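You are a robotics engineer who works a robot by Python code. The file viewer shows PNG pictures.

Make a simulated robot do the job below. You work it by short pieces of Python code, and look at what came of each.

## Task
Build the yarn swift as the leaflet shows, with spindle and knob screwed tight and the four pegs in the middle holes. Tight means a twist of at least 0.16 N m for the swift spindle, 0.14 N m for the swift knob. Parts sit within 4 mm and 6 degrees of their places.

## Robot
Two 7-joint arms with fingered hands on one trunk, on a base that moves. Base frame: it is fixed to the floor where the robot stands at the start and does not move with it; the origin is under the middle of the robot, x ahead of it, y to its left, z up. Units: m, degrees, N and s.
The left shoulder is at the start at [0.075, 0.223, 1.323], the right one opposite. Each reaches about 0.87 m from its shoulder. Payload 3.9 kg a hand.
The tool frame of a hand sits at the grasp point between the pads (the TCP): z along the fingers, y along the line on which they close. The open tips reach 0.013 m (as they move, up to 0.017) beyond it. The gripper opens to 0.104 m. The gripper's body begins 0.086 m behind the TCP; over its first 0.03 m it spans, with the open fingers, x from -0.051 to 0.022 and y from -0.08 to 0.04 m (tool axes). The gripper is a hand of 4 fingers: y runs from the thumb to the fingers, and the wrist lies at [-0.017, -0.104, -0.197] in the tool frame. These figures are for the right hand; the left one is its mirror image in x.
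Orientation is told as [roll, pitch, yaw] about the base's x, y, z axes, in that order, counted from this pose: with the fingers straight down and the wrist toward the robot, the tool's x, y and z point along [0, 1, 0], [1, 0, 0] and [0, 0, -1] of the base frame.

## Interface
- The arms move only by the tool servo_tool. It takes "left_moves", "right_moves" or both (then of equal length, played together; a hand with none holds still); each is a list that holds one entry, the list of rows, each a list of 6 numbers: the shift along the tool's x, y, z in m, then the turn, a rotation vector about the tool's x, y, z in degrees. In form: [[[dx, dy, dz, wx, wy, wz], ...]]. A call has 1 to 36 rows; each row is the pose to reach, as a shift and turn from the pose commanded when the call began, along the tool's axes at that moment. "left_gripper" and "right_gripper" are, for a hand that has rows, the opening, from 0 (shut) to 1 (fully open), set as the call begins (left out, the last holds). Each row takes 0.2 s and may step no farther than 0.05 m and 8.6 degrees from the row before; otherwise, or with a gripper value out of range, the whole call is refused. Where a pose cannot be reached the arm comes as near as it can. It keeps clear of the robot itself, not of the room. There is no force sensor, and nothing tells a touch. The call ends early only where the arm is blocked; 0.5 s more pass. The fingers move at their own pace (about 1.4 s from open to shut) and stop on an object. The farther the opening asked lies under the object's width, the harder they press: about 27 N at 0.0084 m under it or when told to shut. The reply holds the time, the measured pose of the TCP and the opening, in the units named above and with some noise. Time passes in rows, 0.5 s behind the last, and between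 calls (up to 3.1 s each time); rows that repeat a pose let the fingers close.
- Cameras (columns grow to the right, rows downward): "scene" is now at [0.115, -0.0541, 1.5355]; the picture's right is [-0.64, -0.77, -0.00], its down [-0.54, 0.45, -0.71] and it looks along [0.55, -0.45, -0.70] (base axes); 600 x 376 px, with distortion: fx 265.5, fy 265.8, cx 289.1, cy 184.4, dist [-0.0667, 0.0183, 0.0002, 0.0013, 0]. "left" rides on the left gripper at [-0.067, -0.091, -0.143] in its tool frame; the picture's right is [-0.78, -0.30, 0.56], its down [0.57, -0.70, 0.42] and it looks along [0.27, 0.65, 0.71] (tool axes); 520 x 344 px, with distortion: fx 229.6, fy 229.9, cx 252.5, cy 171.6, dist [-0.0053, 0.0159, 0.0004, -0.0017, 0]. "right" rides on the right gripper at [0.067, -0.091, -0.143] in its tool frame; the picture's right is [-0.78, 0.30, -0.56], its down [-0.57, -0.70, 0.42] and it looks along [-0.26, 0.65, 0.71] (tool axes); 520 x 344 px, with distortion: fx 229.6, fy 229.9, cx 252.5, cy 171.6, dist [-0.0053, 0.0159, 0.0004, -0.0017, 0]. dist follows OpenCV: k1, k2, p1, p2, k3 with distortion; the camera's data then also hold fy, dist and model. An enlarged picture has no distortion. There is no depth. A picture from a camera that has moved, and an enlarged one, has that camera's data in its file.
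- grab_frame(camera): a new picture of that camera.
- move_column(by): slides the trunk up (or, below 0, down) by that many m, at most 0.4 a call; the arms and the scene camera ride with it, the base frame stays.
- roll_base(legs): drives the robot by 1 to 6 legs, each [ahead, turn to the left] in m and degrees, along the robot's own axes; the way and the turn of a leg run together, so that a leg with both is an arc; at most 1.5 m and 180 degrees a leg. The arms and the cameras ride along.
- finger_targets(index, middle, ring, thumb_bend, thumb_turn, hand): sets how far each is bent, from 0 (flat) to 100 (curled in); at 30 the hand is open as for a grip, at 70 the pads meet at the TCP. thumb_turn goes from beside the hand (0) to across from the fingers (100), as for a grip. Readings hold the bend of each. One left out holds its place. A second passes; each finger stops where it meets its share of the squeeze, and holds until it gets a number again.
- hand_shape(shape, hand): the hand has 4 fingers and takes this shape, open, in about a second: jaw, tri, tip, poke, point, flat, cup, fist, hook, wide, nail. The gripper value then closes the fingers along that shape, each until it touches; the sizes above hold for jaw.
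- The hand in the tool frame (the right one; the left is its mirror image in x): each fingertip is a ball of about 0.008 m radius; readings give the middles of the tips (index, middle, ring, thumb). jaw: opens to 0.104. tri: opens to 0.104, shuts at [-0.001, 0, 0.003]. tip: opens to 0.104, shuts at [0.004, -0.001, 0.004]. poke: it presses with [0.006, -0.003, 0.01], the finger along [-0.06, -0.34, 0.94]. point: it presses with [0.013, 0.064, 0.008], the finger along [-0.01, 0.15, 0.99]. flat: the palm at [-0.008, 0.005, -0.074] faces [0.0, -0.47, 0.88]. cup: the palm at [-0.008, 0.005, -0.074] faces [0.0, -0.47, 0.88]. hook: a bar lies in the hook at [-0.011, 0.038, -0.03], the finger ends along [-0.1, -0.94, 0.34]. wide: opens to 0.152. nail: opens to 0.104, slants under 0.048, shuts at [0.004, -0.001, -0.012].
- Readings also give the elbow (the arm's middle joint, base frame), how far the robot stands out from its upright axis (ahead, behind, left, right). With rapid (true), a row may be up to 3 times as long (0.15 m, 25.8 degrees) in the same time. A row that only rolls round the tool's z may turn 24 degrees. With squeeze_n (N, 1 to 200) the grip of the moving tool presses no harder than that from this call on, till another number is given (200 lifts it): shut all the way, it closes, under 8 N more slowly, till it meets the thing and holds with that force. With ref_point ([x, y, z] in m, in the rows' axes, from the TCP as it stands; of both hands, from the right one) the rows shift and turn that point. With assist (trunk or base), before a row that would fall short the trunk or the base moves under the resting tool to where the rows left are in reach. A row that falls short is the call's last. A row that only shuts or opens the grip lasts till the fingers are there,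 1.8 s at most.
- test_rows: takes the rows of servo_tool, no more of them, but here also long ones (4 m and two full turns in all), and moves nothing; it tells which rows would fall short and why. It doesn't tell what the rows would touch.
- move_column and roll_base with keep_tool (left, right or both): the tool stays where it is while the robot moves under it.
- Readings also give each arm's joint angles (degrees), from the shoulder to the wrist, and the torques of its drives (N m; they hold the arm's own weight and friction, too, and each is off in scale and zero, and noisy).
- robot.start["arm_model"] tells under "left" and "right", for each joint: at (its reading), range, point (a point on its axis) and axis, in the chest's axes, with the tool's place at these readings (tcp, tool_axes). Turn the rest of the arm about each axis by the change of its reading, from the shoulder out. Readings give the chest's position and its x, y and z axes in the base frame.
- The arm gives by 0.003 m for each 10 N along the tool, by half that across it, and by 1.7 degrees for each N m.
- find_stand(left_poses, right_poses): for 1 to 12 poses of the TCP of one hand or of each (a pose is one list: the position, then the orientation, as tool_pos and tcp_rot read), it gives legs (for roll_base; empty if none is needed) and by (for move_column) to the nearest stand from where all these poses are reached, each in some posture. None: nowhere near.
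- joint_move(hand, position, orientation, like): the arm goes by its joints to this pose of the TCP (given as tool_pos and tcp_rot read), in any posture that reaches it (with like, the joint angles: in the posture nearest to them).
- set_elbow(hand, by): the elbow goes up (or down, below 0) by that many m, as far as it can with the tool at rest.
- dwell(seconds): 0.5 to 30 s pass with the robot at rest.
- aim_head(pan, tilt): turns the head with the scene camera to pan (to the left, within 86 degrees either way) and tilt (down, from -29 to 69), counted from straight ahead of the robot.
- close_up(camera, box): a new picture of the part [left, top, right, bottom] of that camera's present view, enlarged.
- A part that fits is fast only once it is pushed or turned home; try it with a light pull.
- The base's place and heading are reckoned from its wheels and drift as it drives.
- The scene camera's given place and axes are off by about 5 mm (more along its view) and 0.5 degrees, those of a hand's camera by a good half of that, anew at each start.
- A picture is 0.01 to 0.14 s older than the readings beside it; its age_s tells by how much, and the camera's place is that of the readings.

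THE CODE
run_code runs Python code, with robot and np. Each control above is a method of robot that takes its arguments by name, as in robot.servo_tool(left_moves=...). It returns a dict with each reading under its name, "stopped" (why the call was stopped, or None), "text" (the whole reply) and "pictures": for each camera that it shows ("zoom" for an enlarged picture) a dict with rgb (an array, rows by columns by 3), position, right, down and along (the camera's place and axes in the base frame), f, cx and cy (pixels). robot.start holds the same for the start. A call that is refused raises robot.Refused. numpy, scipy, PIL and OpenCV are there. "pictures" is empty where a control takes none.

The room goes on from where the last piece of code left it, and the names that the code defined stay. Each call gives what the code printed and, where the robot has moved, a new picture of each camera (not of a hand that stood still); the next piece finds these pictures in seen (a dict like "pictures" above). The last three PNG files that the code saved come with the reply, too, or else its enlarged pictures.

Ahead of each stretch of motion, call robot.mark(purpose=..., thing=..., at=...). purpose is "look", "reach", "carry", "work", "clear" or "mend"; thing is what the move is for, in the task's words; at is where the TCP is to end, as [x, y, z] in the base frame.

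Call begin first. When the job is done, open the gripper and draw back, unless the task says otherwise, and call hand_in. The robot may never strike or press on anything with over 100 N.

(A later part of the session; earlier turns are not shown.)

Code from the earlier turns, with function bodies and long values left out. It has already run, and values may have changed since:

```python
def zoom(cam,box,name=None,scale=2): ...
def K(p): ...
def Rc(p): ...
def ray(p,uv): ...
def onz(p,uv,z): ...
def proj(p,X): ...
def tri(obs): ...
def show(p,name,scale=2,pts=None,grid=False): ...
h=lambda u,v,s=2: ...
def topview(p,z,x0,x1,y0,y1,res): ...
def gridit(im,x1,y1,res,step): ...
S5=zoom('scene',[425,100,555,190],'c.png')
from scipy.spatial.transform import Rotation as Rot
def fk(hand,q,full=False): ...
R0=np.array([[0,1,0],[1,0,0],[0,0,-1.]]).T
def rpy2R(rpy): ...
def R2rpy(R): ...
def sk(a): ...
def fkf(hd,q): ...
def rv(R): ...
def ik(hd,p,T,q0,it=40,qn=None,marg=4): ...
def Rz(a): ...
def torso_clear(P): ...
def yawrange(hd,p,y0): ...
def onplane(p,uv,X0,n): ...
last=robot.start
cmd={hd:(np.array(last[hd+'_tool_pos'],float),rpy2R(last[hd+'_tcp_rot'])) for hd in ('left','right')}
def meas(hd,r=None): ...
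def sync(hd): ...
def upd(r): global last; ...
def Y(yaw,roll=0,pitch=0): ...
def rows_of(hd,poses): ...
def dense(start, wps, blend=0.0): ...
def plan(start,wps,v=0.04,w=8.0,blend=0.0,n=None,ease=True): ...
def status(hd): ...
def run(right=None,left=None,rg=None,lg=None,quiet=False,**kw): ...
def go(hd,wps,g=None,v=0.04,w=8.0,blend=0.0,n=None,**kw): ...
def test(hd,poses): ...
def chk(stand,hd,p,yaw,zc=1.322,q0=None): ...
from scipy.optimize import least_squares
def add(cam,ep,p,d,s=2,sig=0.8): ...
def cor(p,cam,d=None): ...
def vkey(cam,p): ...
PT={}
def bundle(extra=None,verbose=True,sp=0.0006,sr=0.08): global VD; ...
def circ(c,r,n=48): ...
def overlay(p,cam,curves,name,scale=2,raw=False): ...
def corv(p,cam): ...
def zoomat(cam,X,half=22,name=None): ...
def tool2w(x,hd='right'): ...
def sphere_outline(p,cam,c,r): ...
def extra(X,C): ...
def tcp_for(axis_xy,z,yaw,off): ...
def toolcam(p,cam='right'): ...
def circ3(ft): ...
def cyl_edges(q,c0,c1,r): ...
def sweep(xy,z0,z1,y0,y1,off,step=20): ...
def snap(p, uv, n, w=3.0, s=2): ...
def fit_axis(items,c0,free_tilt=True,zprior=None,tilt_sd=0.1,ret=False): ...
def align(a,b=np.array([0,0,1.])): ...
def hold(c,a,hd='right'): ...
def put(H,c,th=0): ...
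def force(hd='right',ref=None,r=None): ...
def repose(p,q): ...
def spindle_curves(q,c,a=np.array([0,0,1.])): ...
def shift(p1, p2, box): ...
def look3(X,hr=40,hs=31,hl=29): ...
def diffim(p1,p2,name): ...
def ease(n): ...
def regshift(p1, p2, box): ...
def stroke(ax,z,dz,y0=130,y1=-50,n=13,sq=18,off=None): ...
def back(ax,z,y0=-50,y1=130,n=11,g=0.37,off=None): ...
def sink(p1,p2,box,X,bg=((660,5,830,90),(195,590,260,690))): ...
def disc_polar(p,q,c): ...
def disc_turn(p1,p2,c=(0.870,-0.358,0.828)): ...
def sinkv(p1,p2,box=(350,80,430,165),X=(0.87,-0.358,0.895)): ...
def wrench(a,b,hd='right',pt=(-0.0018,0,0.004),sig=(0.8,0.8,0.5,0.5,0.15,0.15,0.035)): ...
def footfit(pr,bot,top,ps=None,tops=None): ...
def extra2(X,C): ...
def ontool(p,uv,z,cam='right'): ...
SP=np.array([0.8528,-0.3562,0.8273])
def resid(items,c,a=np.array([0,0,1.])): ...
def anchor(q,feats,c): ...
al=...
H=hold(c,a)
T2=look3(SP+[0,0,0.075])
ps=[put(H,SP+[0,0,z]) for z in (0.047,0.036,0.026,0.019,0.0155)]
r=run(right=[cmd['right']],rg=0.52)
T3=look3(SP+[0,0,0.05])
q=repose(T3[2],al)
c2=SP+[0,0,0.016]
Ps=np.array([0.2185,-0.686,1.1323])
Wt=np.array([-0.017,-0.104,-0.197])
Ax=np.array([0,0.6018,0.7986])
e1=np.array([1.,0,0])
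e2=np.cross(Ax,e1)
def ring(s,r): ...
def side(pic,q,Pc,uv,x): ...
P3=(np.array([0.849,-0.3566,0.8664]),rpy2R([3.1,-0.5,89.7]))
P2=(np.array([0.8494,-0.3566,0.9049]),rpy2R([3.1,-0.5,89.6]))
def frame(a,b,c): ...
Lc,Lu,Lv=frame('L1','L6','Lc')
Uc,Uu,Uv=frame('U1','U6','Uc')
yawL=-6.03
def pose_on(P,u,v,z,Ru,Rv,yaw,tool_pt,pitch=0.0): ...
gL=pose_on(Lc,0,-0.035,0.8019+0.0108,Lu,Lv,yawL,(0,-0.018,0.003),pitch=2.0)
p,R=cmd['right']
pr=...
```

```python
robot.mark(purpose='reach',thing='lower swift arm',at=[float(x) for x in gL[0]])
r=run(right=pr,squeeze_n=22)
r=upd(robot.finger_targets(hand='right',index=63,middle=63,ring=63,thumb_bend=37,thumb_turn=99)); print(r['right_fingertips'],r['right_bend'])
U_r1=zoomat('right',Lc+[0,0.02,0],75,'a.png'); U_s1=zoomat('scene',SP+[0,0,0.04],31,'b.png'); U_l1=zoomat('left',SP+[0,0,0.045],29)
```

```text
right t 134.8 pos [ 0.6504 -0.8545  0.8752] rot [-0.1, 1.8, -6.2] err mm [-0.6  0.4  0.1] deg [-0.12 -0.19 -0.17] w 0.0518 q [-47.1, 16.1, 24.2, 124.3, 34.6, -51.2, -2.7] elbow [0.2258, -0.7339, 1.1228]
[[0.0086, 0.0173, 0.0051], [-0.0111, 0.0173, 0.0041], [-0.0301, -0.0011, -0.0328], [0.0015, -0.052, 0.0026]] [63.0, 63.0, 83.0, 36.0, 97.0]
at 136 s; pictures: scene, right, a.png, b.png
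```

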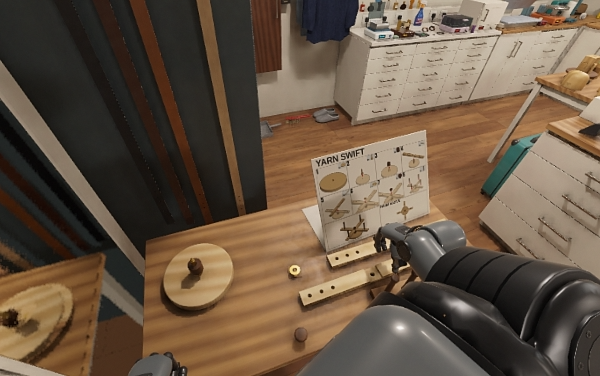

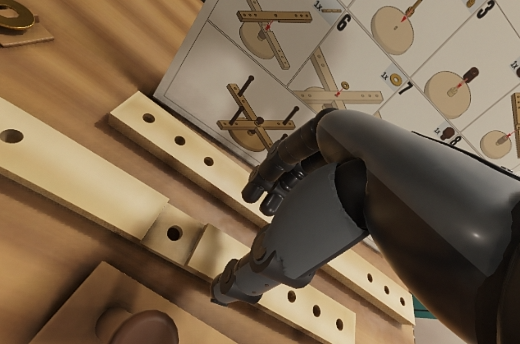

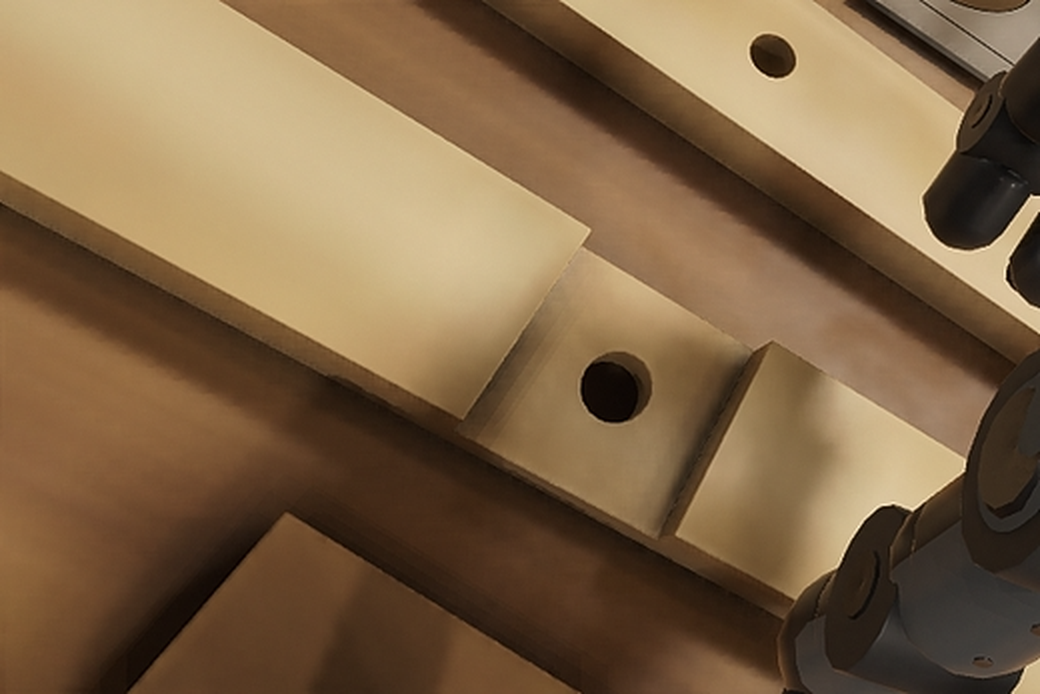

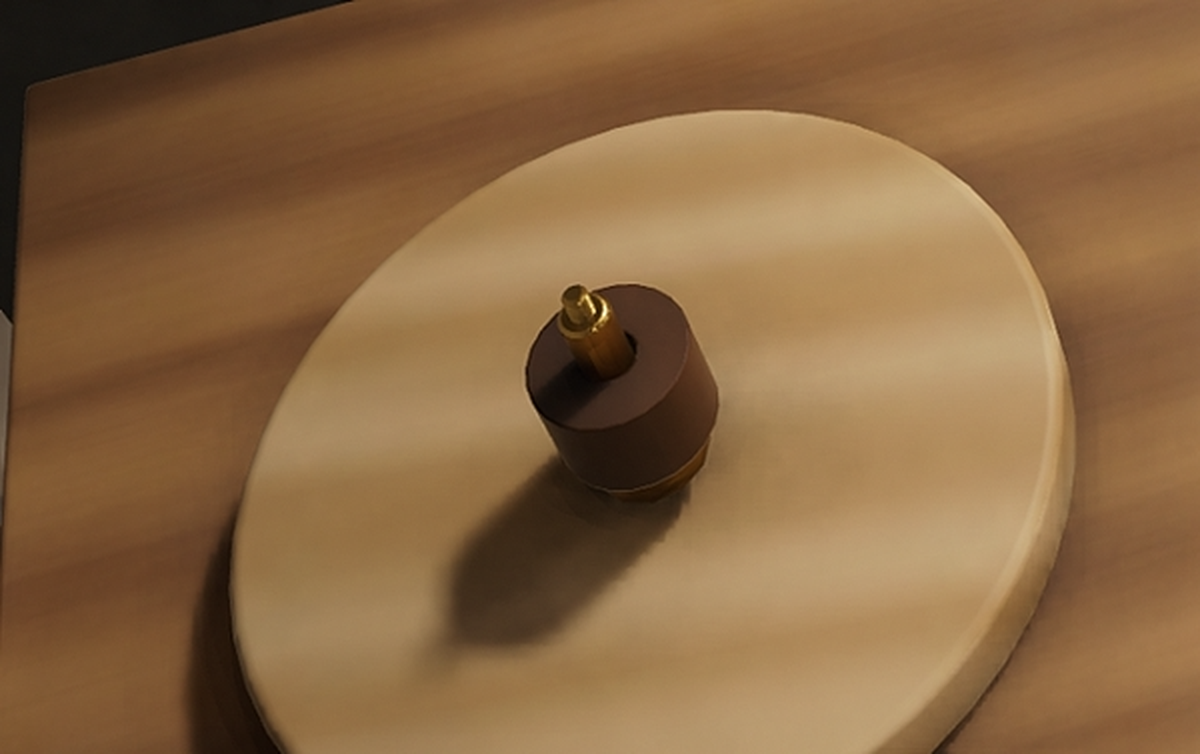

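```python
add('right',1,U_r1,{'Lnotch_fl':(591,231),'Lnotch_nl':(466,419),'Lnotch_fr':(772,341),'Lnotch_nr':(676,535),'Lc':(616,387),'U3':(773,56),'hfl':(287,512)},sig=0.7)
U_r2=zoom('right',[280,255,420,344]); show(U_r2,'a.png')
bundle(extra2,verbose=['Lc','Lnlb','sp2','Uc'],sp=0.0008); print(VD[vkey('right',U_r1)][:3]*1000)
Lc,Lu,Lv=frame('L1','L6','Lc')
print('Lc in tool',ontool(U_r1,h(616,387),0)[:2], cmd['right'][1].T@(Lc-cmd['right'][0]))
q=toolcam(U_r1); o,d=ray(q,h(616,387)); p,R=cmd['right']; o=p+R@o; d=R@d; Xc=o+d*(Lc[2]-o[2])/d[2]; print('Lc by commanded pose',Xc,Xc-Lc)
```

```text
scene [ 0.2 -0.5 -7.2] [0.17 0.05 0.08] sd [2.3 2.  1.8] [0.13 0.15 0.11]
left [-2.   1.1 -1. ] [-0.39  0.06 -0.  ] sd [1.7 1.6 1.4] [0.21 0.19 0.14]
right [-1.5  1.   6.4] [-0.24 -0.34  0.1 ] sd [0.6 0.6 1. ] [0.11 0.12 0.11]
odo [-0.0131  0.0029  0.0039] Z [0.8198 0.9259] [0.0012 0.0015] rms px 0.33052896497825224
  worst scene 0 Lnotch_fl [-1.7  0.1]
  worst scene 0 Lflb [ 0.1 -1.3]
  worst right 0 sptip [1.2 0.4]
  worst right 1 sptip [ 1.  -0.2]
  worst scene 0 hfl [-0.4 -0.8]
Lc [ 0.6368 -0.818   0.811 ] [0.7 0.6 1.4]
Lnlb [ 0.6407 -0.593   0.8023] [0.6 0.6 1.3]
sp2 [ 0.8535 -0.3564  0.9023] [2.1 1.3 1.3]
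Uc [ 0.6985 -0.9466  0.8198] [1.2 1.4 1.3]
[-0.312   0.3758  0.1558]
Lc in tool [ 0.0454 -0.0402] [ 0.0352 -0.0158  0.0646]
Lc by commanded pose [ 0.635  -0.8173  0.811 ] [-0.0018  0.0007  0.    ]
at 136 s; pictures: a.png
```

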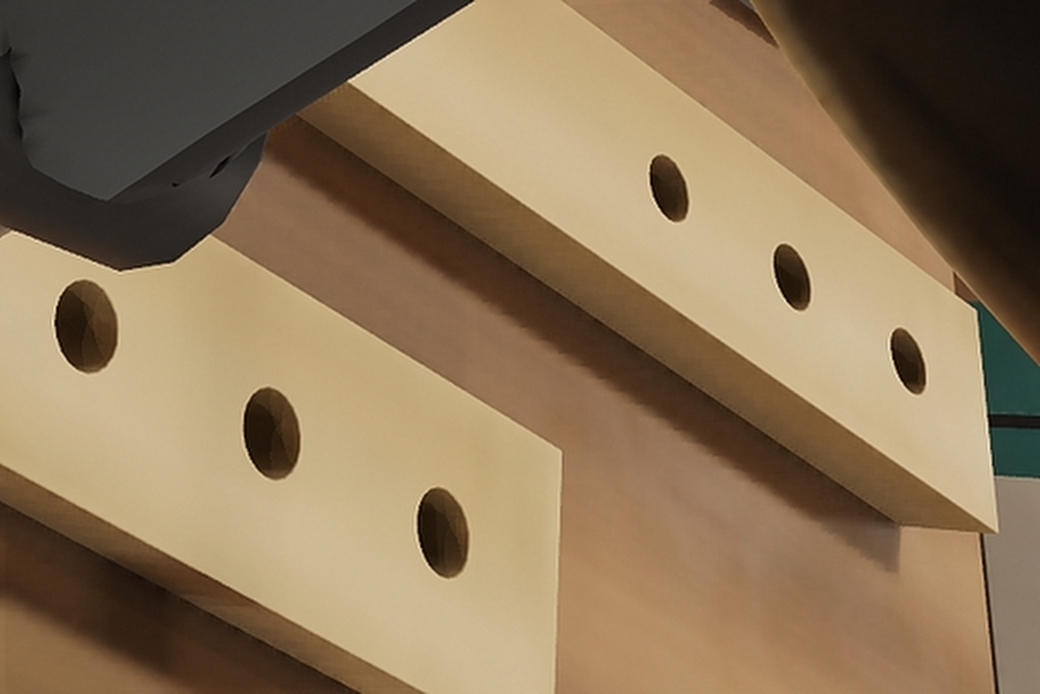

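```python
add('right',1,U_r2,{'L4':(86,326),'L5':(271,433),'L6':(443,532),'Lfr':(562,451),'U4':(669,188),'U5':(791,276),'U6':(908,361),'Ufr':(977,309),'Unr':(998,531)},sig=0.8)
gL=(gL[0]+[-0.0008,0.0003,0],gL[1])
t0=last['right_joint torques']
r=go('right',[gL],v=0.018); print(r['right_fingertips'],r['right_bend'],t0,r['right_joint torques'])
V_r1=zoom('right',[150,150,330,330],'a.png'); V_s1=zoomat('scene',gL[0]+[-0.03,0,0.05],40,'b.png')
```

```text
right t 137.5 pos [ 0.6507 -0.856   0.8149] rot [-0.1, 1.7, -6.3] err mm [ 0.5 -1.4 -0.2] deg [-0.13 -0.29 -0.27] w 0.0546 q [-43.6, 14.6, 20.6, 114.2, 32.6, -43.9, -6.0] elbow [0.2401, -0.7292, 1.1078]
[[0.0086, 0.0173, 0.0051], [-0.0113, 0.016, 0.0035], [-0.0307, 0.0037, -0.0173], [0.0015, -0.052, 0.0026]] [63.0, 64.0, 76.0, 36.0, 97.0] [-2.08, 4.86, 5.31, 7.02, -0.72, 0.79, 0.07] [-0.84, 4.94, 4.12, 7.14, -0.67, 0.77, 0.14]
at 138 s; pictures: scene, right, a.png, b.png
```

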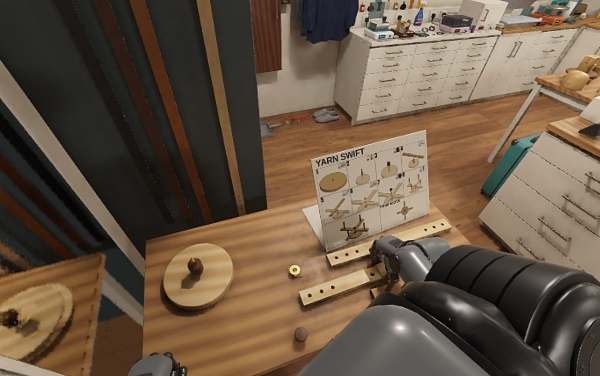

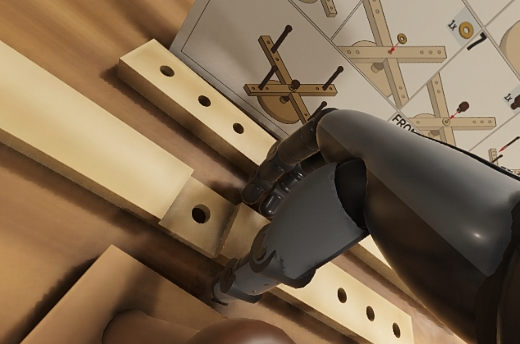

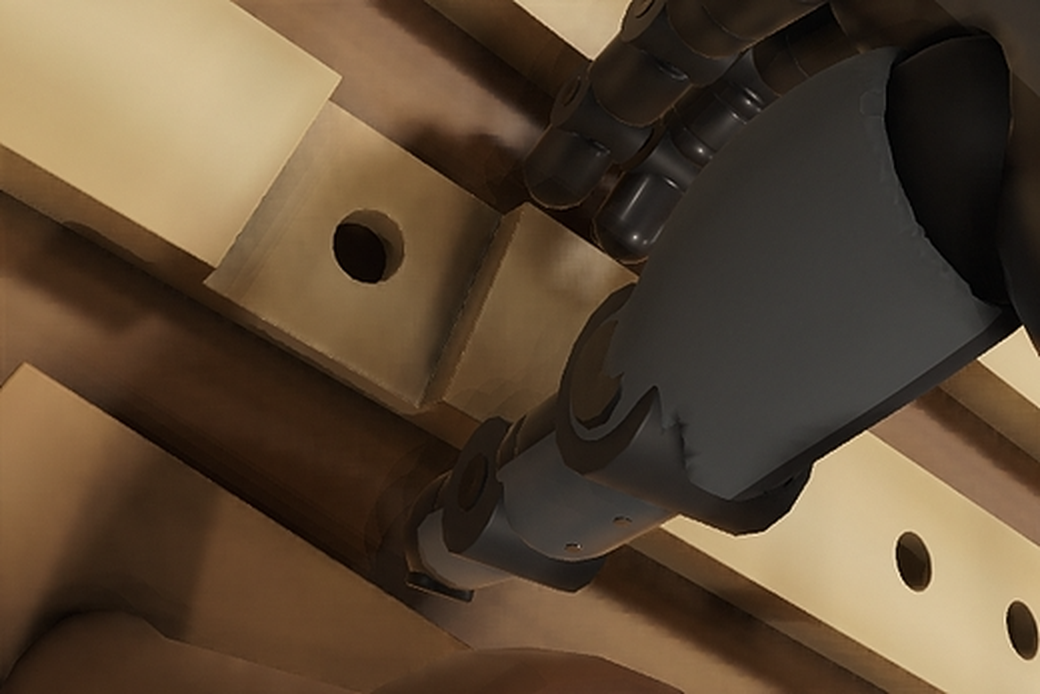

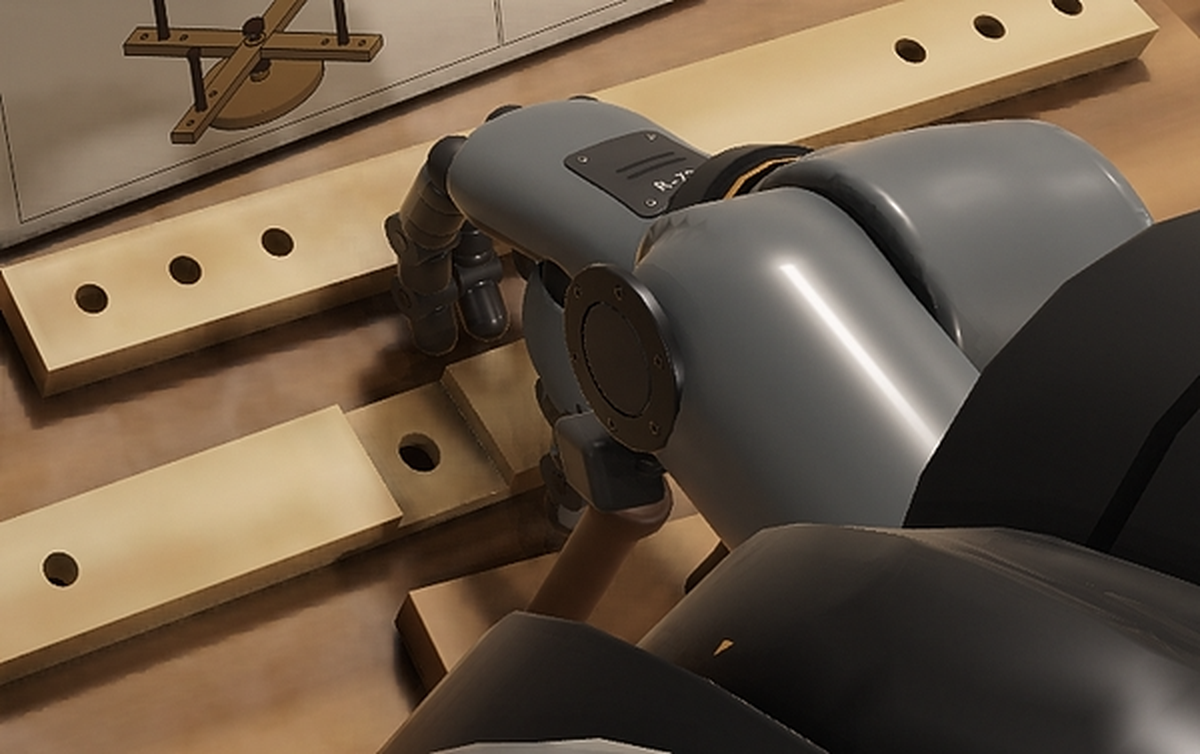

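```python
g2=(gL[0]+0.003*Lu,gL[1])
r=run(right=[g2]); print(r['right_fingertips'],r['right_bend'])
r=upd(robot.finger_targets(hand='right',ring=63)); print(r['right_fingertips'],r['right_bend'])
V_r2=zoom('right',[150,150,330,330]); diffim(V_r1,V_r2,'a.png')
```

```text
right t 138.3 pos [ 0.6546 -0.8538  0.8153] rot [0.0, 1.7, -6.3] err mm [1.4 1.1 0.2] deg [-0.03 -0.3  -0.27] w 0.0542 q [-43.1, 14.7, 20.5, 114.1, 32.3, -44.2, -5.7] elbow [0.2424, -0.728, 1.105]
[[0.0086, 0.0173, 0.0051], [-0.0109, 0.0168, 0.0021], [-0.0298, 0.0095, -0.0086], [0.0015, -0.052, 0.0026]] [63.0, 64.0, 72.0, 36.0, 97.0]
[[0.0086, 0.0173, 0.0051], [-0.0117, 0.0167, 0.0038], [-0.031, 0.0157, -0.0012], [0.0015, -0.052, 0.0026]] [63.0, 63.0, 65.0, 36.0, 97.0]
at 139 s; pictures: scene, a.png
```

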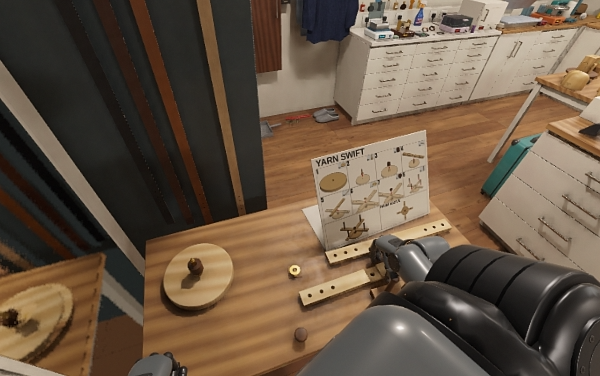

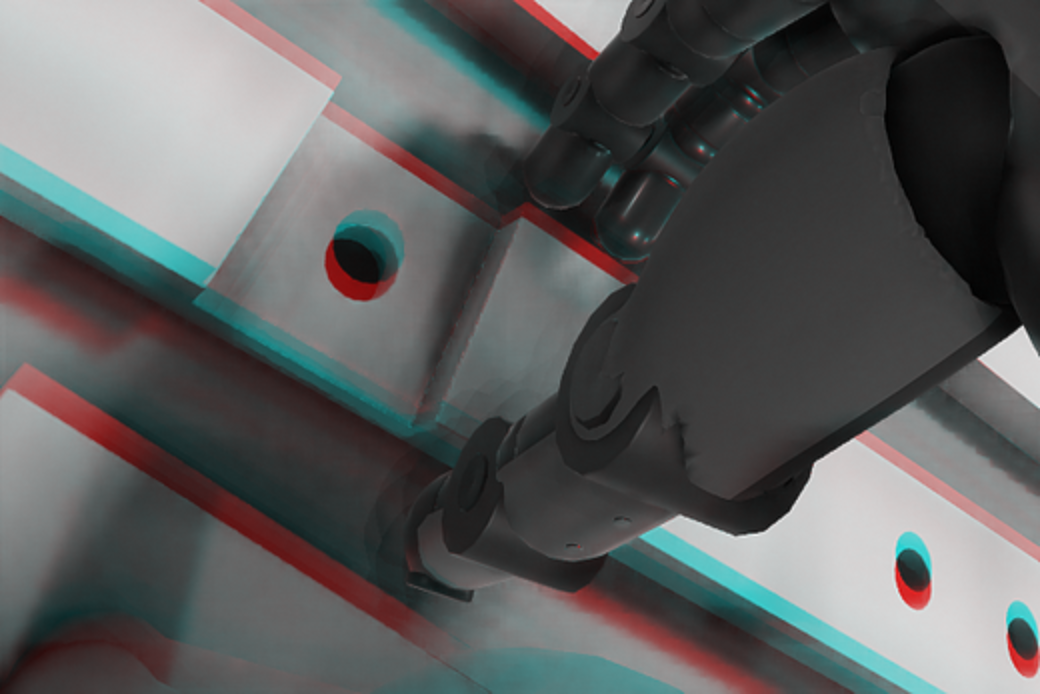

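```python
t=ontool(V_r2,h(360,266),0.0035); print('hole in tool',t)
g3=(cmd['right'][0]+Lu*(t[1]+0.0170),gL[1]); print(g3[0]-gL[0])
r=run(right=[g3],squeeze_n=24)
r=upd(robot.finger_targets(hand='right',index=76,middle=76,ring=73,thumb_bend=52)); print(r['right_fingertips'],r['right_bend'],r['right_joint torques'])
V_r3=zoom('right',[150,150,330,330],'a.png')
```

```text
hole in tool [ 0.0361 -0.0234  0.0035]
[-0.0034  0.0004  0.    ]
right t 139.8 pos [ 0.6478 -0.8543  0.8153] rot [-0.1, 1.7, -6.2] err mm [ 1.  -0.1  0.2] deg [-0.13 -0.29 -0.17] w 0.0547 q [-44.2, 14.4, 20.5, 114.6, 32.7, -43.8, -6.1] elbow [0.2397, -0.7243, 1.1073]
[[0.0078, 0.0034, -0.0013], [-0.0105, 0.0036, -0.0026], [-0.0286, 0.0033, -0.0034], [0.0011, -0.0462, 0.0031]] [72.0, 73.0, 72.0, 48.0, 98.0] [-1.8, 4.98, 5.09, 7.75, -0.83, 0.99, 0.16]
at 141 s; pictures: scene, right, a.png
```

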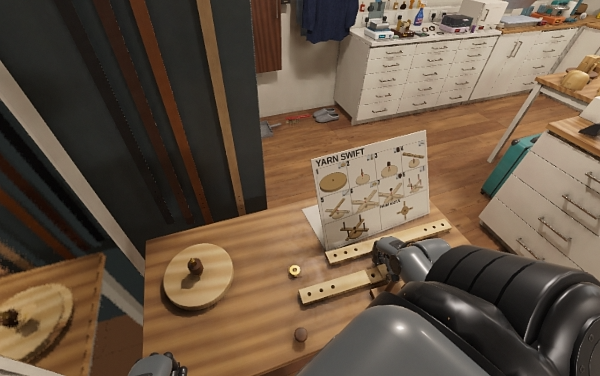

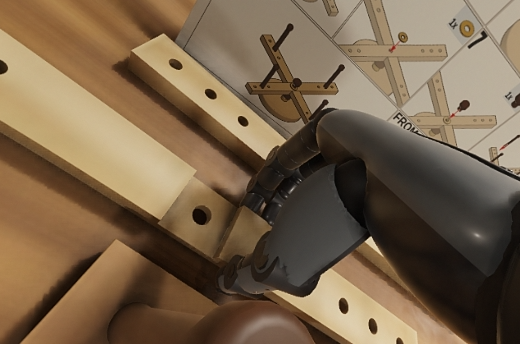

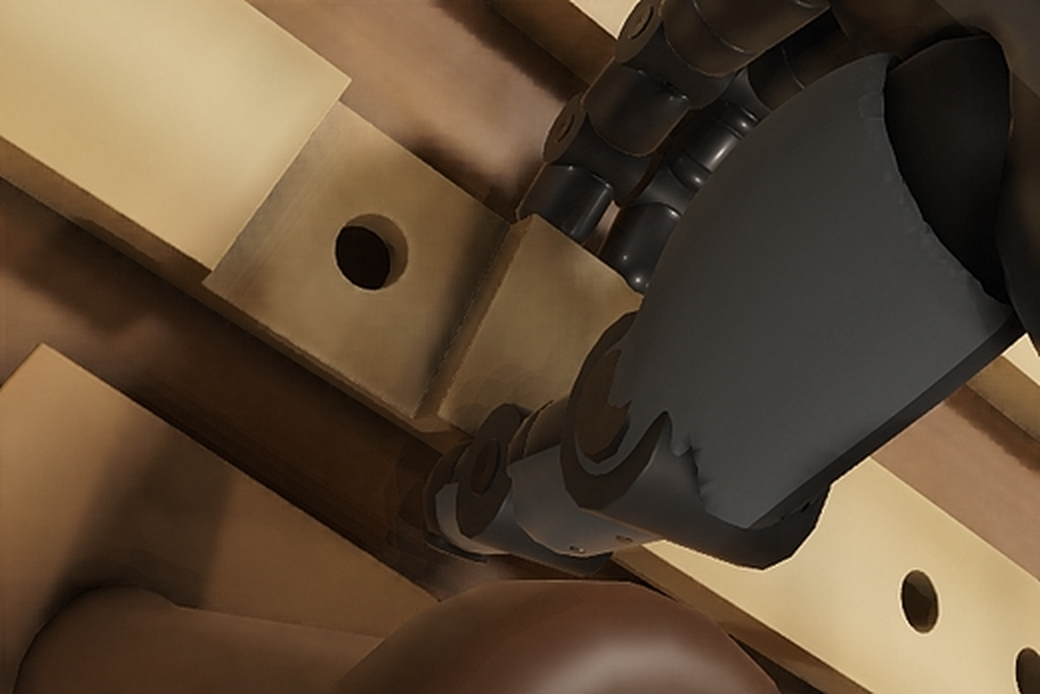

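```python
ARM={'fl':(0.0196,0.0205,0),'nl':(-0.0196,0.0205,0),'fr':(0.0196,-0.0205,0),'nr':(-0.0196,-0.0205,0),'c':(0,0,-0.0089),'ct':(0,0,0),
     'h1':(0,0.2,0),'h2':(0,0.165,0),'h3':(0,0.13,0),'h4':(0,-0.13,0),'h5':(0,-0.165,0),'h6':(0,-0.2,0),
     'Efl':(0.0196,0.2246,0),'Enl':(-0.0196,0.2246,0),'Efr':(0.0196,-0.2246,0),'Enr':(-0.0196,-0.2246,0),'nlf':(-0.0196,0.0205,-0.0089),'nrf':(-0.0196,-0.0205,-0.0089),'frf':(0.0196,-0.0205,-0.0089)}
def fit_body(obs,c0,yaw0,pr=True):
    def f(x):
        Rb=Rot.from_euler('xyz',x[3:],degrees=True).as_matrix()
        return np.concatenate([proj(q,x[:3]+Rb@np.array(ARM[n] if isinstance(n,str) else n))-uv for q,uv,n in obs])
    s=least_squares(f,np.r_[c0,0,0,yaw0],x_scale=[1e-3]*3+[1]*3,loss='soft_l1'); sd=np.sqrt(np.diag(np.linalg.pinv(s.jac.T@s.jac)))*0.6
    if pr: print('body',s.x[:3],'+-',np.round(sd[:3]*1000,2),'rpy',np.round(s.x[3:],2),'+-',np.round(sd[3:],2),'res',np.round(f(s.x),1))
    return s.x[:3],Rot.from_euler('xyz',s.x[3:],degrees=True).as_matrix()
def cmdcam(p,pose=None,cam='right'):
    P,R=pose or cmd[cam]; q=toolcam(p,cam); q=dict(q); q['position']=P+R@q['position']
    for k in ('right','down','along'): q[k]=R@q[k]
    return q
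V_r4=zoom('right',[0,20,130,110]);V_r5=zoom('right',[320,280,420,344])
show(V_r4,'a.png');show(V_r5,'b.png')
q=cmdcam(V_r3)
cb,Rb=fit_body([(q,h(351,78),'fl'),(q,h(533,213),'fr'),(q,h(440,416),'nr'),(q,h(372,252),'c'),(q,h(920,601),'h4'),(q,h(203,280),'nlf')],Lc+[0,0,0.009],-6)
```

```text
body [ 0.6302 -0.8168  0.8222] +- [0.36 0.21 0.73] rpy [ 0.47 -0.37 -8.31] +- [0.31 0.9  0.16] res [ 0.   0.5  0.8  0.4  0.1 -1.8  0.3 -0.5 -0.2  0.1 -1.6  0.6]
at 141 s; pictures: a.png, b.png
```

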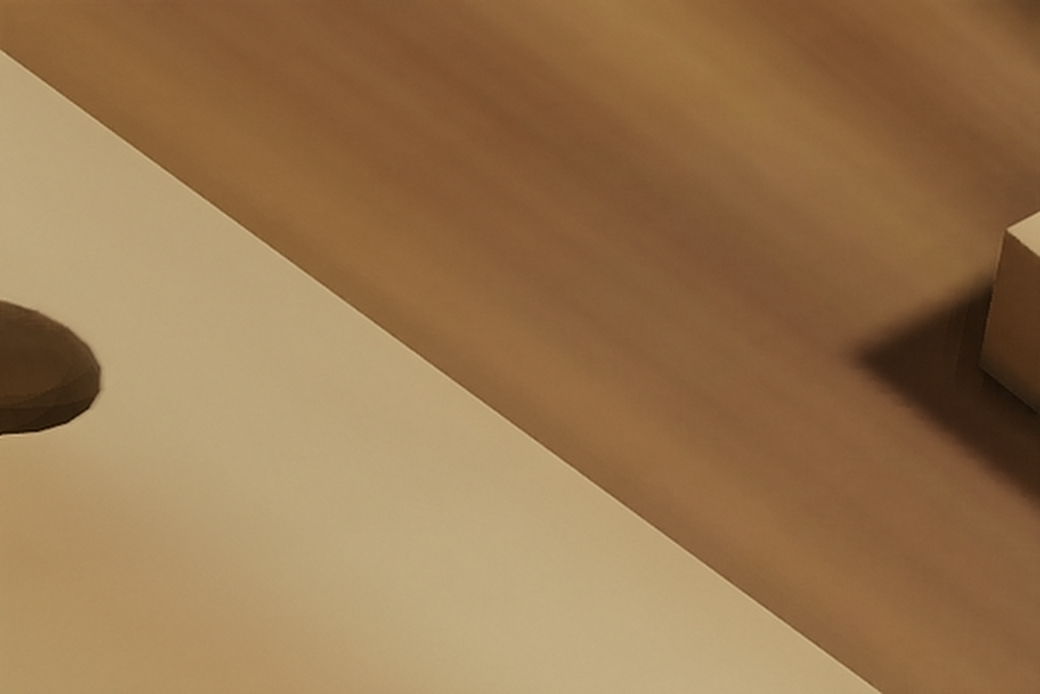

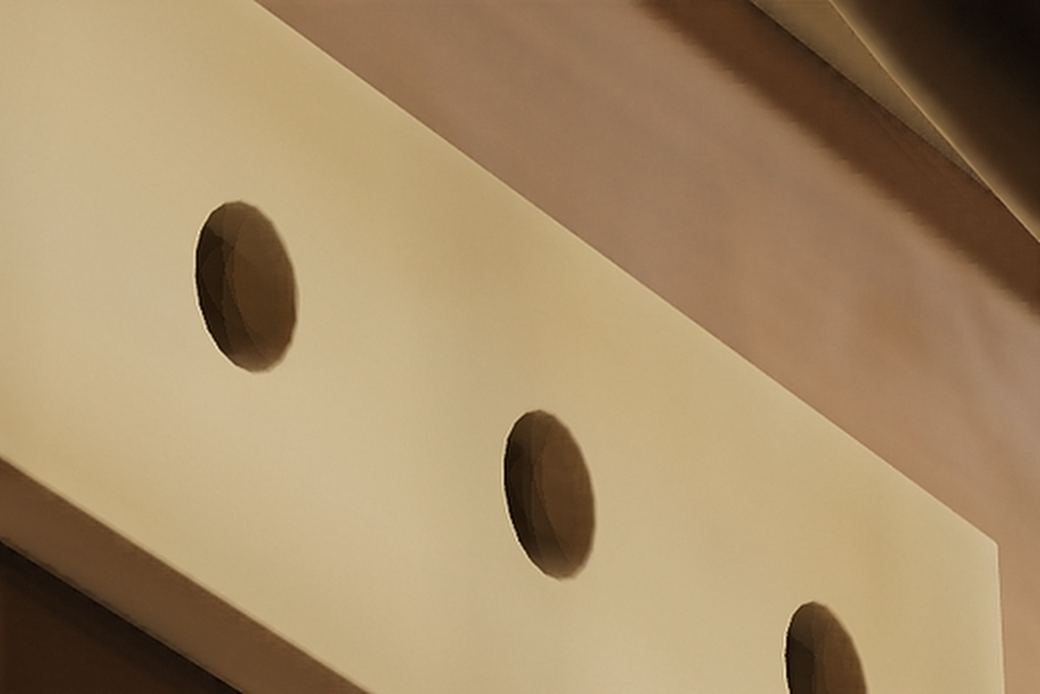

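```python
robot.mark(purpose='carry',thing='lower swift arm',at=[0.84,-0.394,0.887])
p,R=cmd['right']
r=go('right',[(p+[0.002,0,0.025],R)],v=0.01); print(r['right_fingertips'],r['right_bend'],r['right_joint torques'])
W_r3=zoom('right',[150,150,330,330]);W_r5=zoom('right',[320,280,420,344]); diffim(V_r3,W_r3,'a.png');diffim(V_r5,W_r5,'b.png')
```

```text
right t 142.0 pos [ 0.6489 -0.8538  0.8409] rot [-0.2, 1.7, -6.1] err mm [0.1 0.4 0.8] deg [-0.23 -0.28 -0.06] w 0.0364 q [-45.7, 15.1, 21.7, 118.9, 33.0, -46.7, -4.4] elbow [0.2313, -0.7297, 1.1139]
[[0.0078, 0.0034, -0.0013], [-0.0105, 0.0036, -0.0026], [-0.0296, 0.0022, -0.0034], [0.0007, -0.0464, 0.0027]] [73.0, 73.0, 72.0, 48.0, 99.0] [-2.42, 6.04, 5.63, 7.68, -0.61, 0.96, 0.17]
at 142 s; pictures: scene, right, a.png, b.png
```

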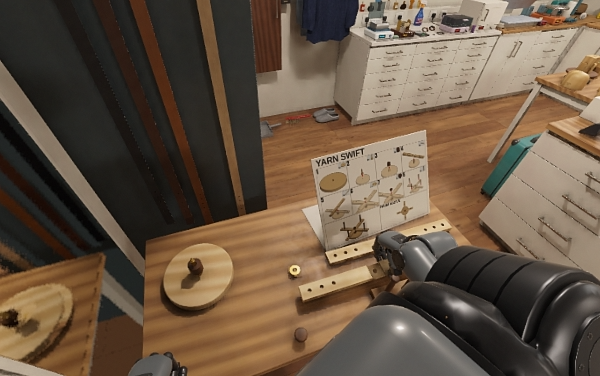

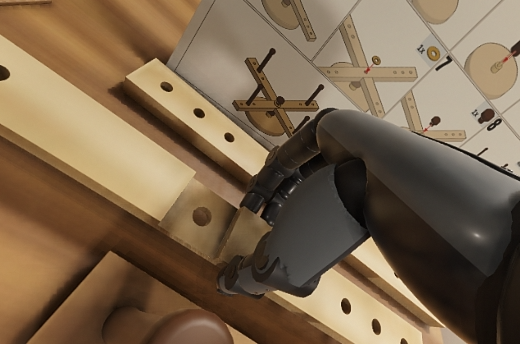

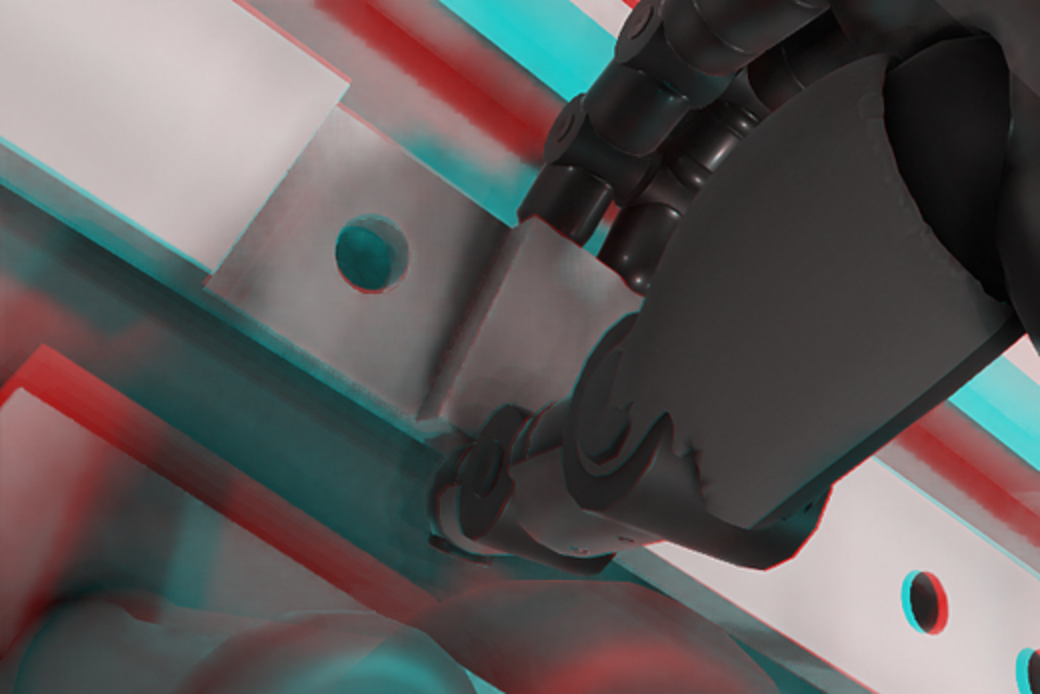

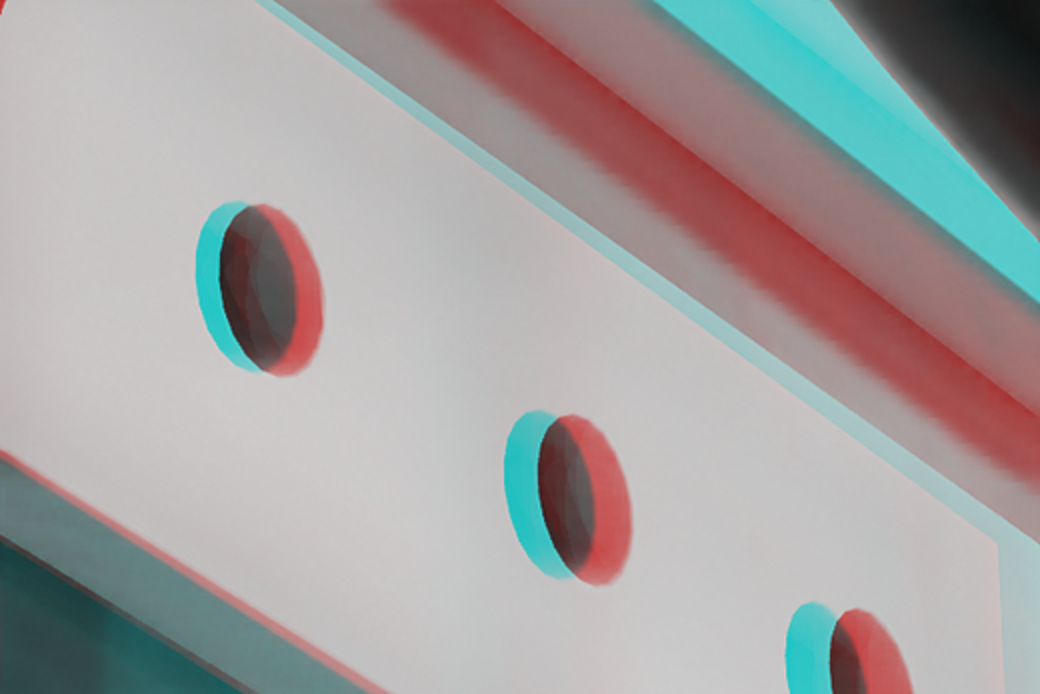

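```python
q=cmdcam(W_r3); q5=cmdcam(W_r5)
cb,Rb=fit_body([(q,h(347,83),'fl'),(q,h(532,216),'fr'),(q,h(440,418),'nr'),(q,h(371,254),'c'),(q5,h(272,290),'h4'),(q5,h(585,500),'h5'),(q,h(205,285),'nlf')],Lc+[0,0,0.034],-8)
def holdb(cb,Rb,hd='right'): return (Rb.T@(cmd[hd][0]-cb),Rb.T@cmd[hd][1])
HB=holdb(cb,Rb)
B1=np.array([0.0008,-0.0003,0])
wp=[put(HB,(0.637,-0.81,0.93),-8),put(HB,(0.72,-0.52,0.965),-15),put(HB,(0.835,-0.38,0.962),-37),put(HB,np.r_[SP[:2],0.942]-B1,-40)]
pr=plan(cmd['right'],wp,v=0.035,w=5,blend=0.03); print(len(pr))
rr=test('right',pr+[put(HB,np.r_[SP[:2],0.89],-40)])
if 'every row' in rr['text']:
    r=run(right=pr); print(r['right_fingertips'])
    X_r3=zoom('right',[150,150,330,330],'a.png');X_r5=zoom('right',[320,280,420,344]);X_l=zoomat('left',SP+[0,0,0.085],40,'c.png'); diffim(W_r5,X_r5,'b.png')
```

```text
body [ 0.6321 -0.817   0.846 ] +- [0.26 0.2  0.55] rpy [-1.04  0.13 -8.35] +- [0.18 0.87 0.1 ] res [ 0.5  0.5  0.5 -0.1 -0.2 -2.2  0.4  0.3  0.2 -0.  -0.2  0.  -2.9  0.3]
18
every row is in reach
right fingertips at the last pose, as now bent (base frame): [[0.856, -0.394, 0.885], [0.845, -0.408, 0.886], [0.832, -0.422, 0.887], [0.812, -0.369, 0.882]]
right t 146.1 pos [ 0.8491 -0.3953  0.936 ] rot [1.1, 1.8, -37.6] err mm [2.4 1.  0.5] deg [ 0.04 -0.06  0.05] w 0.0364 q [18.1, 7.0, -36.1, 93.3, -19.4, -102.0, 87.2] elbow [0.5301, -0.598, 1.0535]
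[[0.0078, 0.0034, -0.0013], [-0.0106, 0.0039, -0.0025], [-0.0296, 0.0022, -0.0034], [0.0, -0.0468, 0.0024]]
at 146 s; pictures: scene, right, a.png, c.png, b.png
```

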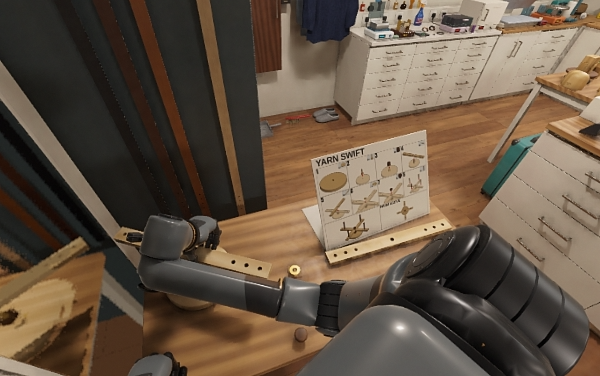

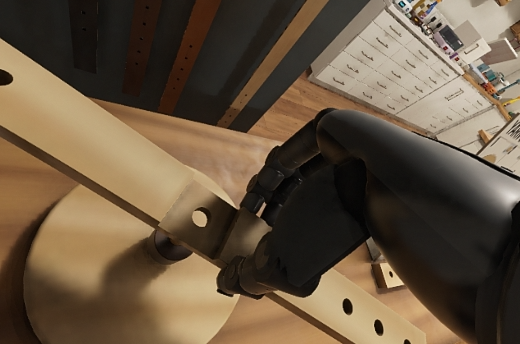

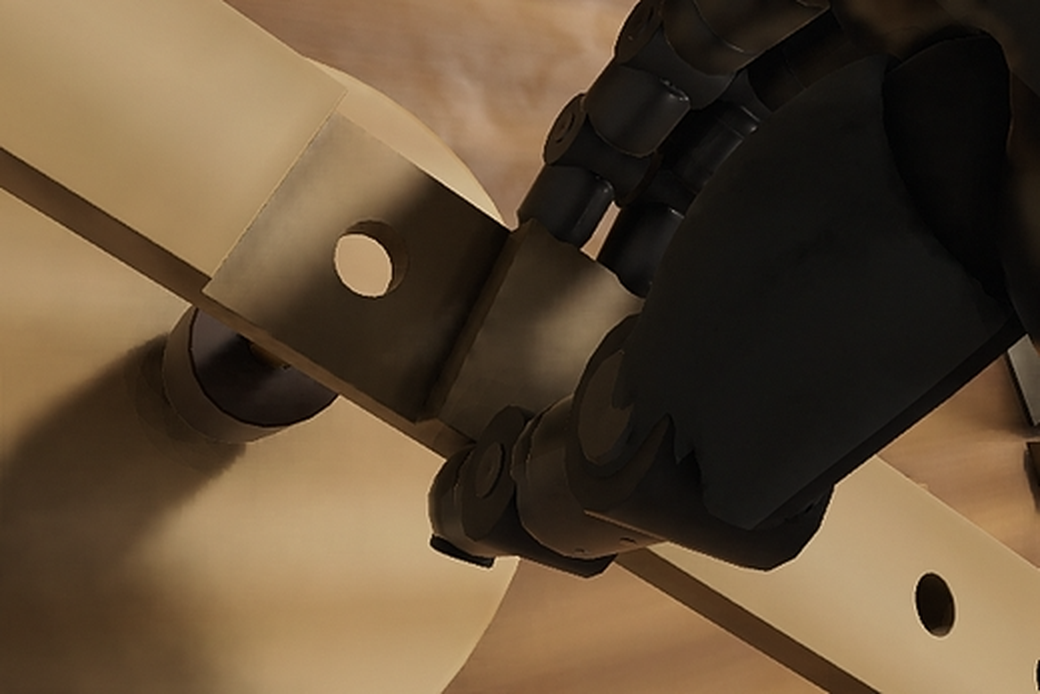

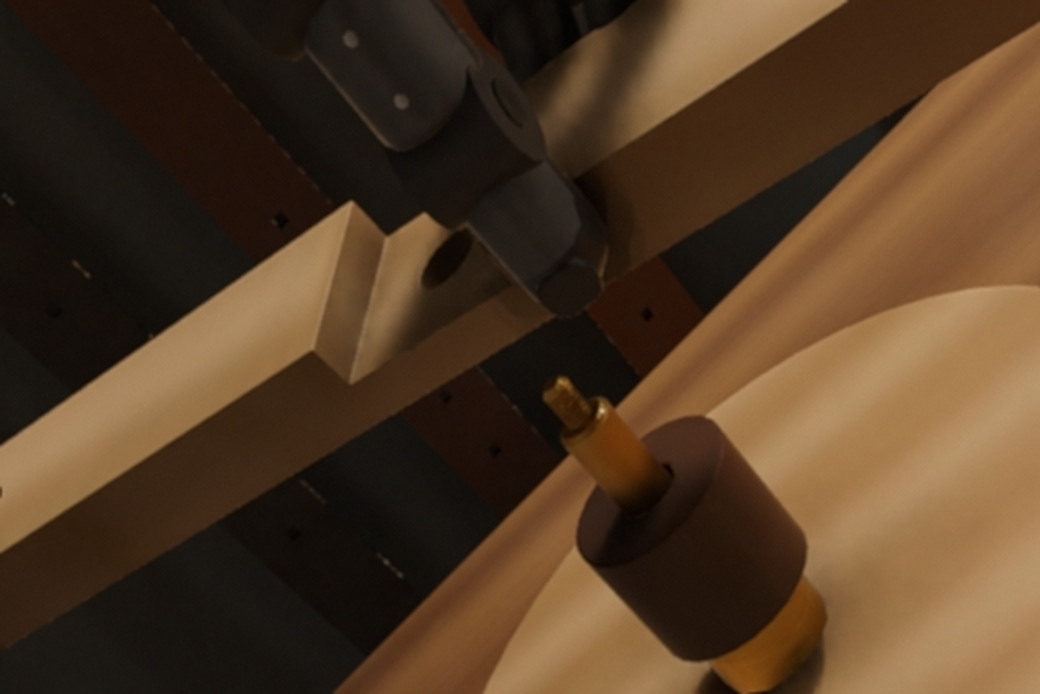

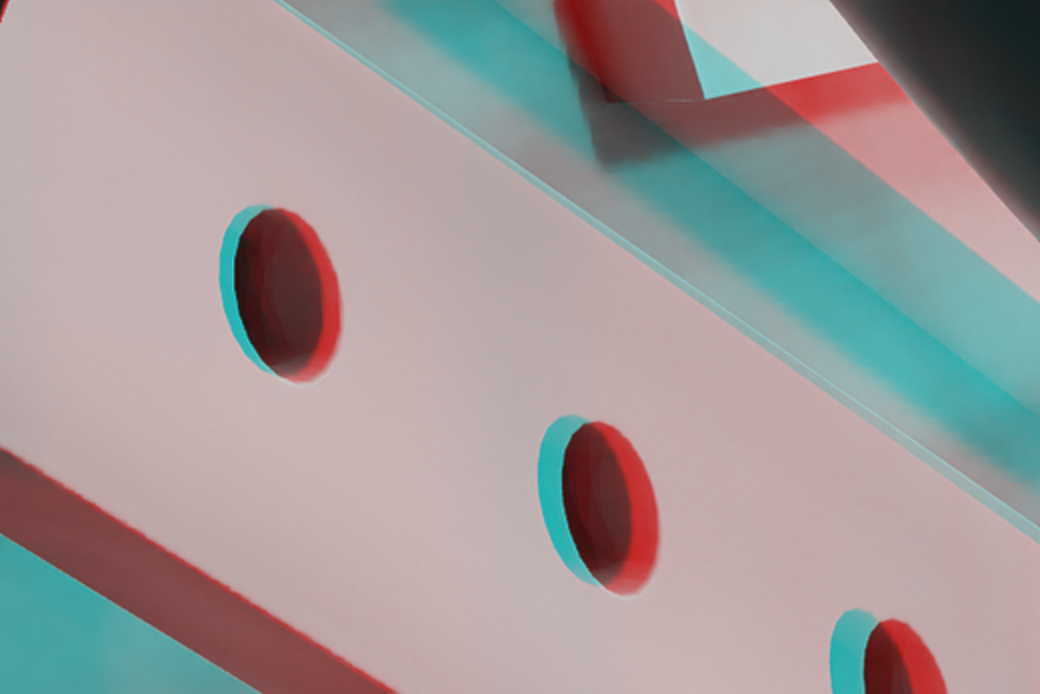

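```python
ARM['flf']=(0.0196,0.0205,-0.0089)
X_s=zoomat('scene',(0.73,-0.5,0.94),31,'b.png')
al=anchor(corv(X_l,'left'),[(snap(X_l,uv,(0.77,-0.64)),'e',0.006,0) for uv in [(630,428),(585,470)]]+[(h(554,386),'p',0,0.0747)],SP)
ar=anchor(corv(X_r3,'right'),[(h(*uv),'c',0.0186,0.046) for uv in [(189,345),(196,378),(222,410),(255,426),(290,425),(320,412)]],SP)
ar5=repose(X_r5,ar)
ob=[(ar,h(345,89),'fl'),(ar,h(532,219),'fr'),(ar,h(440,419),'nr'),(ar,h(371,258),'c'),(ar5,h(288,295),'h4'),(ar5,h(611,508),'h5'),(ar,h(203,291),'nlf'),
    (al,h(351,201),'fl'),(al,h(313,349),'nl'),(al,h(349,383),'nlf'),(al,h(387,238),'flf'),(al,h(449,259),'c')]
cb,Rb=fit_body(ob,np.r_[SP[:2],0.942],-40)
print('hole bottom offset mm',(cb+Rb@[0,0,-0.0176]-SP)*1000)
cb2,Rb2=fit_body(ob[:7],np.r_[SP[:2],0.942],-40); print((cb2+Rb2@[0,0,-0.0176]-SP)*1000)
```

```text
anchor shift mm [0.27 0.2 ] res [-0.7 -0.2 -0.2  0.2]
anchor shift mm [-0.66 -1.49] res [ 0.1  0.  -0.2  0.1  0.   0.1]
body [ 0.855  -0.3564  0.9407] +- [0.11 0.09 0.11] rpy [ -1.14  -2.24 -40.01] +- [0.06 0.32 0.05] res [ 2.2  0.7  1.2  0.  -1.2 -1.1  1.5  0.1  0.2  0.1 -0.2 -0.1  0.  -0.1  0.3  0.9 -0.2 -0.   0.1  0.5 -0.5  0.4 -1.9  0.2]
hole bottom offset mm [ 2.4871 -0.8624 95.7772]
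body [ 0.8549 -0.3558  0.9416] +- [0.16 0.27 0.57] rpy [ -0.91  -0.03 -39.96] +- [0.19 0.95 0.09] res [ 0.9  0.5  0.1  0.1 -0.6 -1.3  0.3  0.5  0.5  0.2 -0.3 -0.2 -1.5 -0.1]
[ 1.9765  0.1879 96.6834]
at 146 s; pictures: b.png
```

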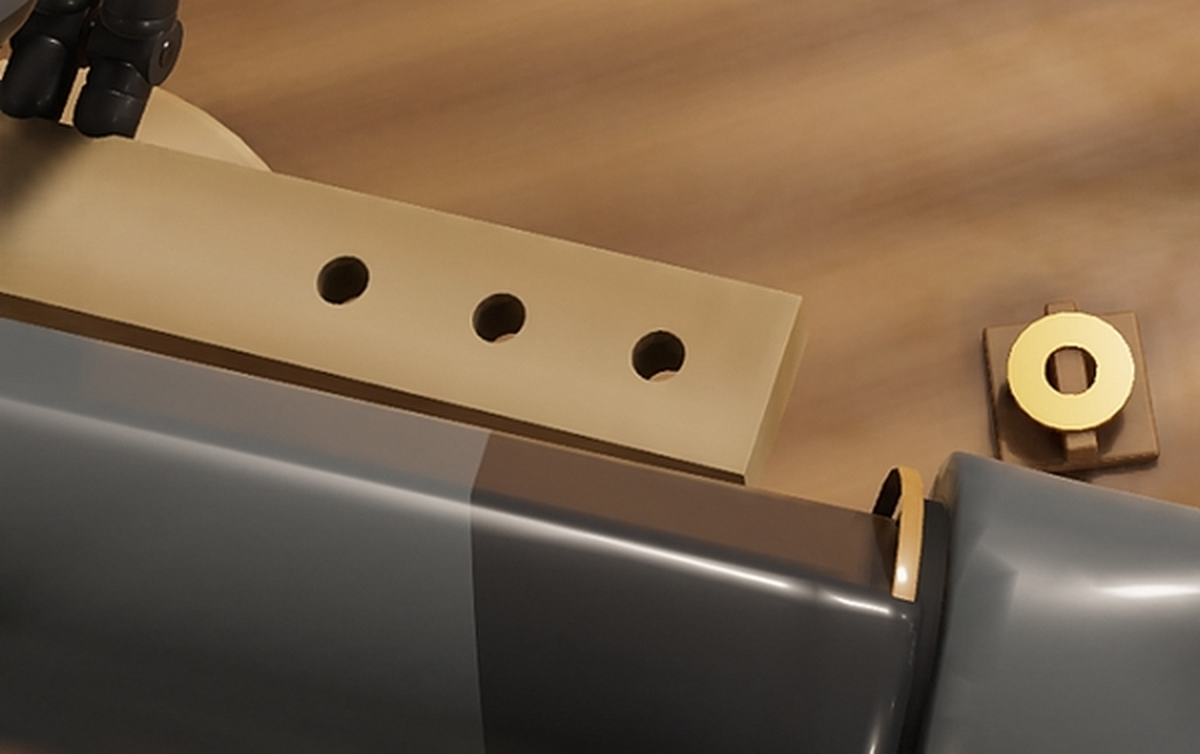

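```python
cb=np.array([0.8549,-0.3562,0.9408]); Rb=Rot.from_euler('xyz',[-1.2,-1.7,-40.0],degrees=True).as_matrix()
HB=holdb(cb,Rb)
at=lambda z,yaw=-40,H=None:put(H or HB,np.r_[SP[:2],z],yaw)
ps=plan(cmd['right'],[at(0.924)],n=3)+[at(z) for z in (0.917,0.912,0.909,0.906,0.903)]
t0=last['right_joint torques']
r=run(right=ps); print(r['right_fingertips'],t0,r['right_joint torques'])
Y_r3=zoom('right',[150,150,330,330],'a.png');Y_r5=zoom('right',[320,280,420,344]);Y_l=zoomat('left',SP+[0,0,0.065],40,'c.png'); diffim(X_r5,Y_r5,'b.png')
```

```text
right t 148.1 pos [ 0.8452 -0.3962  0.8965] rot [2.3, 3.3, -37.6] err mm [ 0.6 -0.1  0.1] deg [-0.11 -0.14 -0.03] w 0.0364 q [18.7, 13.0, -41.7, 91.4, -11.8, -97.6, 95.4] elbow [0.5375, -0.6258, 1.0603]
[[0.0078, 0.0034, -0.0013], [-0.0106, 0.0039, -0.0025], [-0.029, 0.0013, -0.0028], [0.0, -0.0468, 0.0024]] [12.79, -2.5, 2.46, 8.5, -1.59, 0.4, 0.15] [12.75, -2.62, 3.34, 7.81, -1.6, 0.07, 0.07]
at 148 s; pictures: scene, right, a.png, c.png, b.png
```

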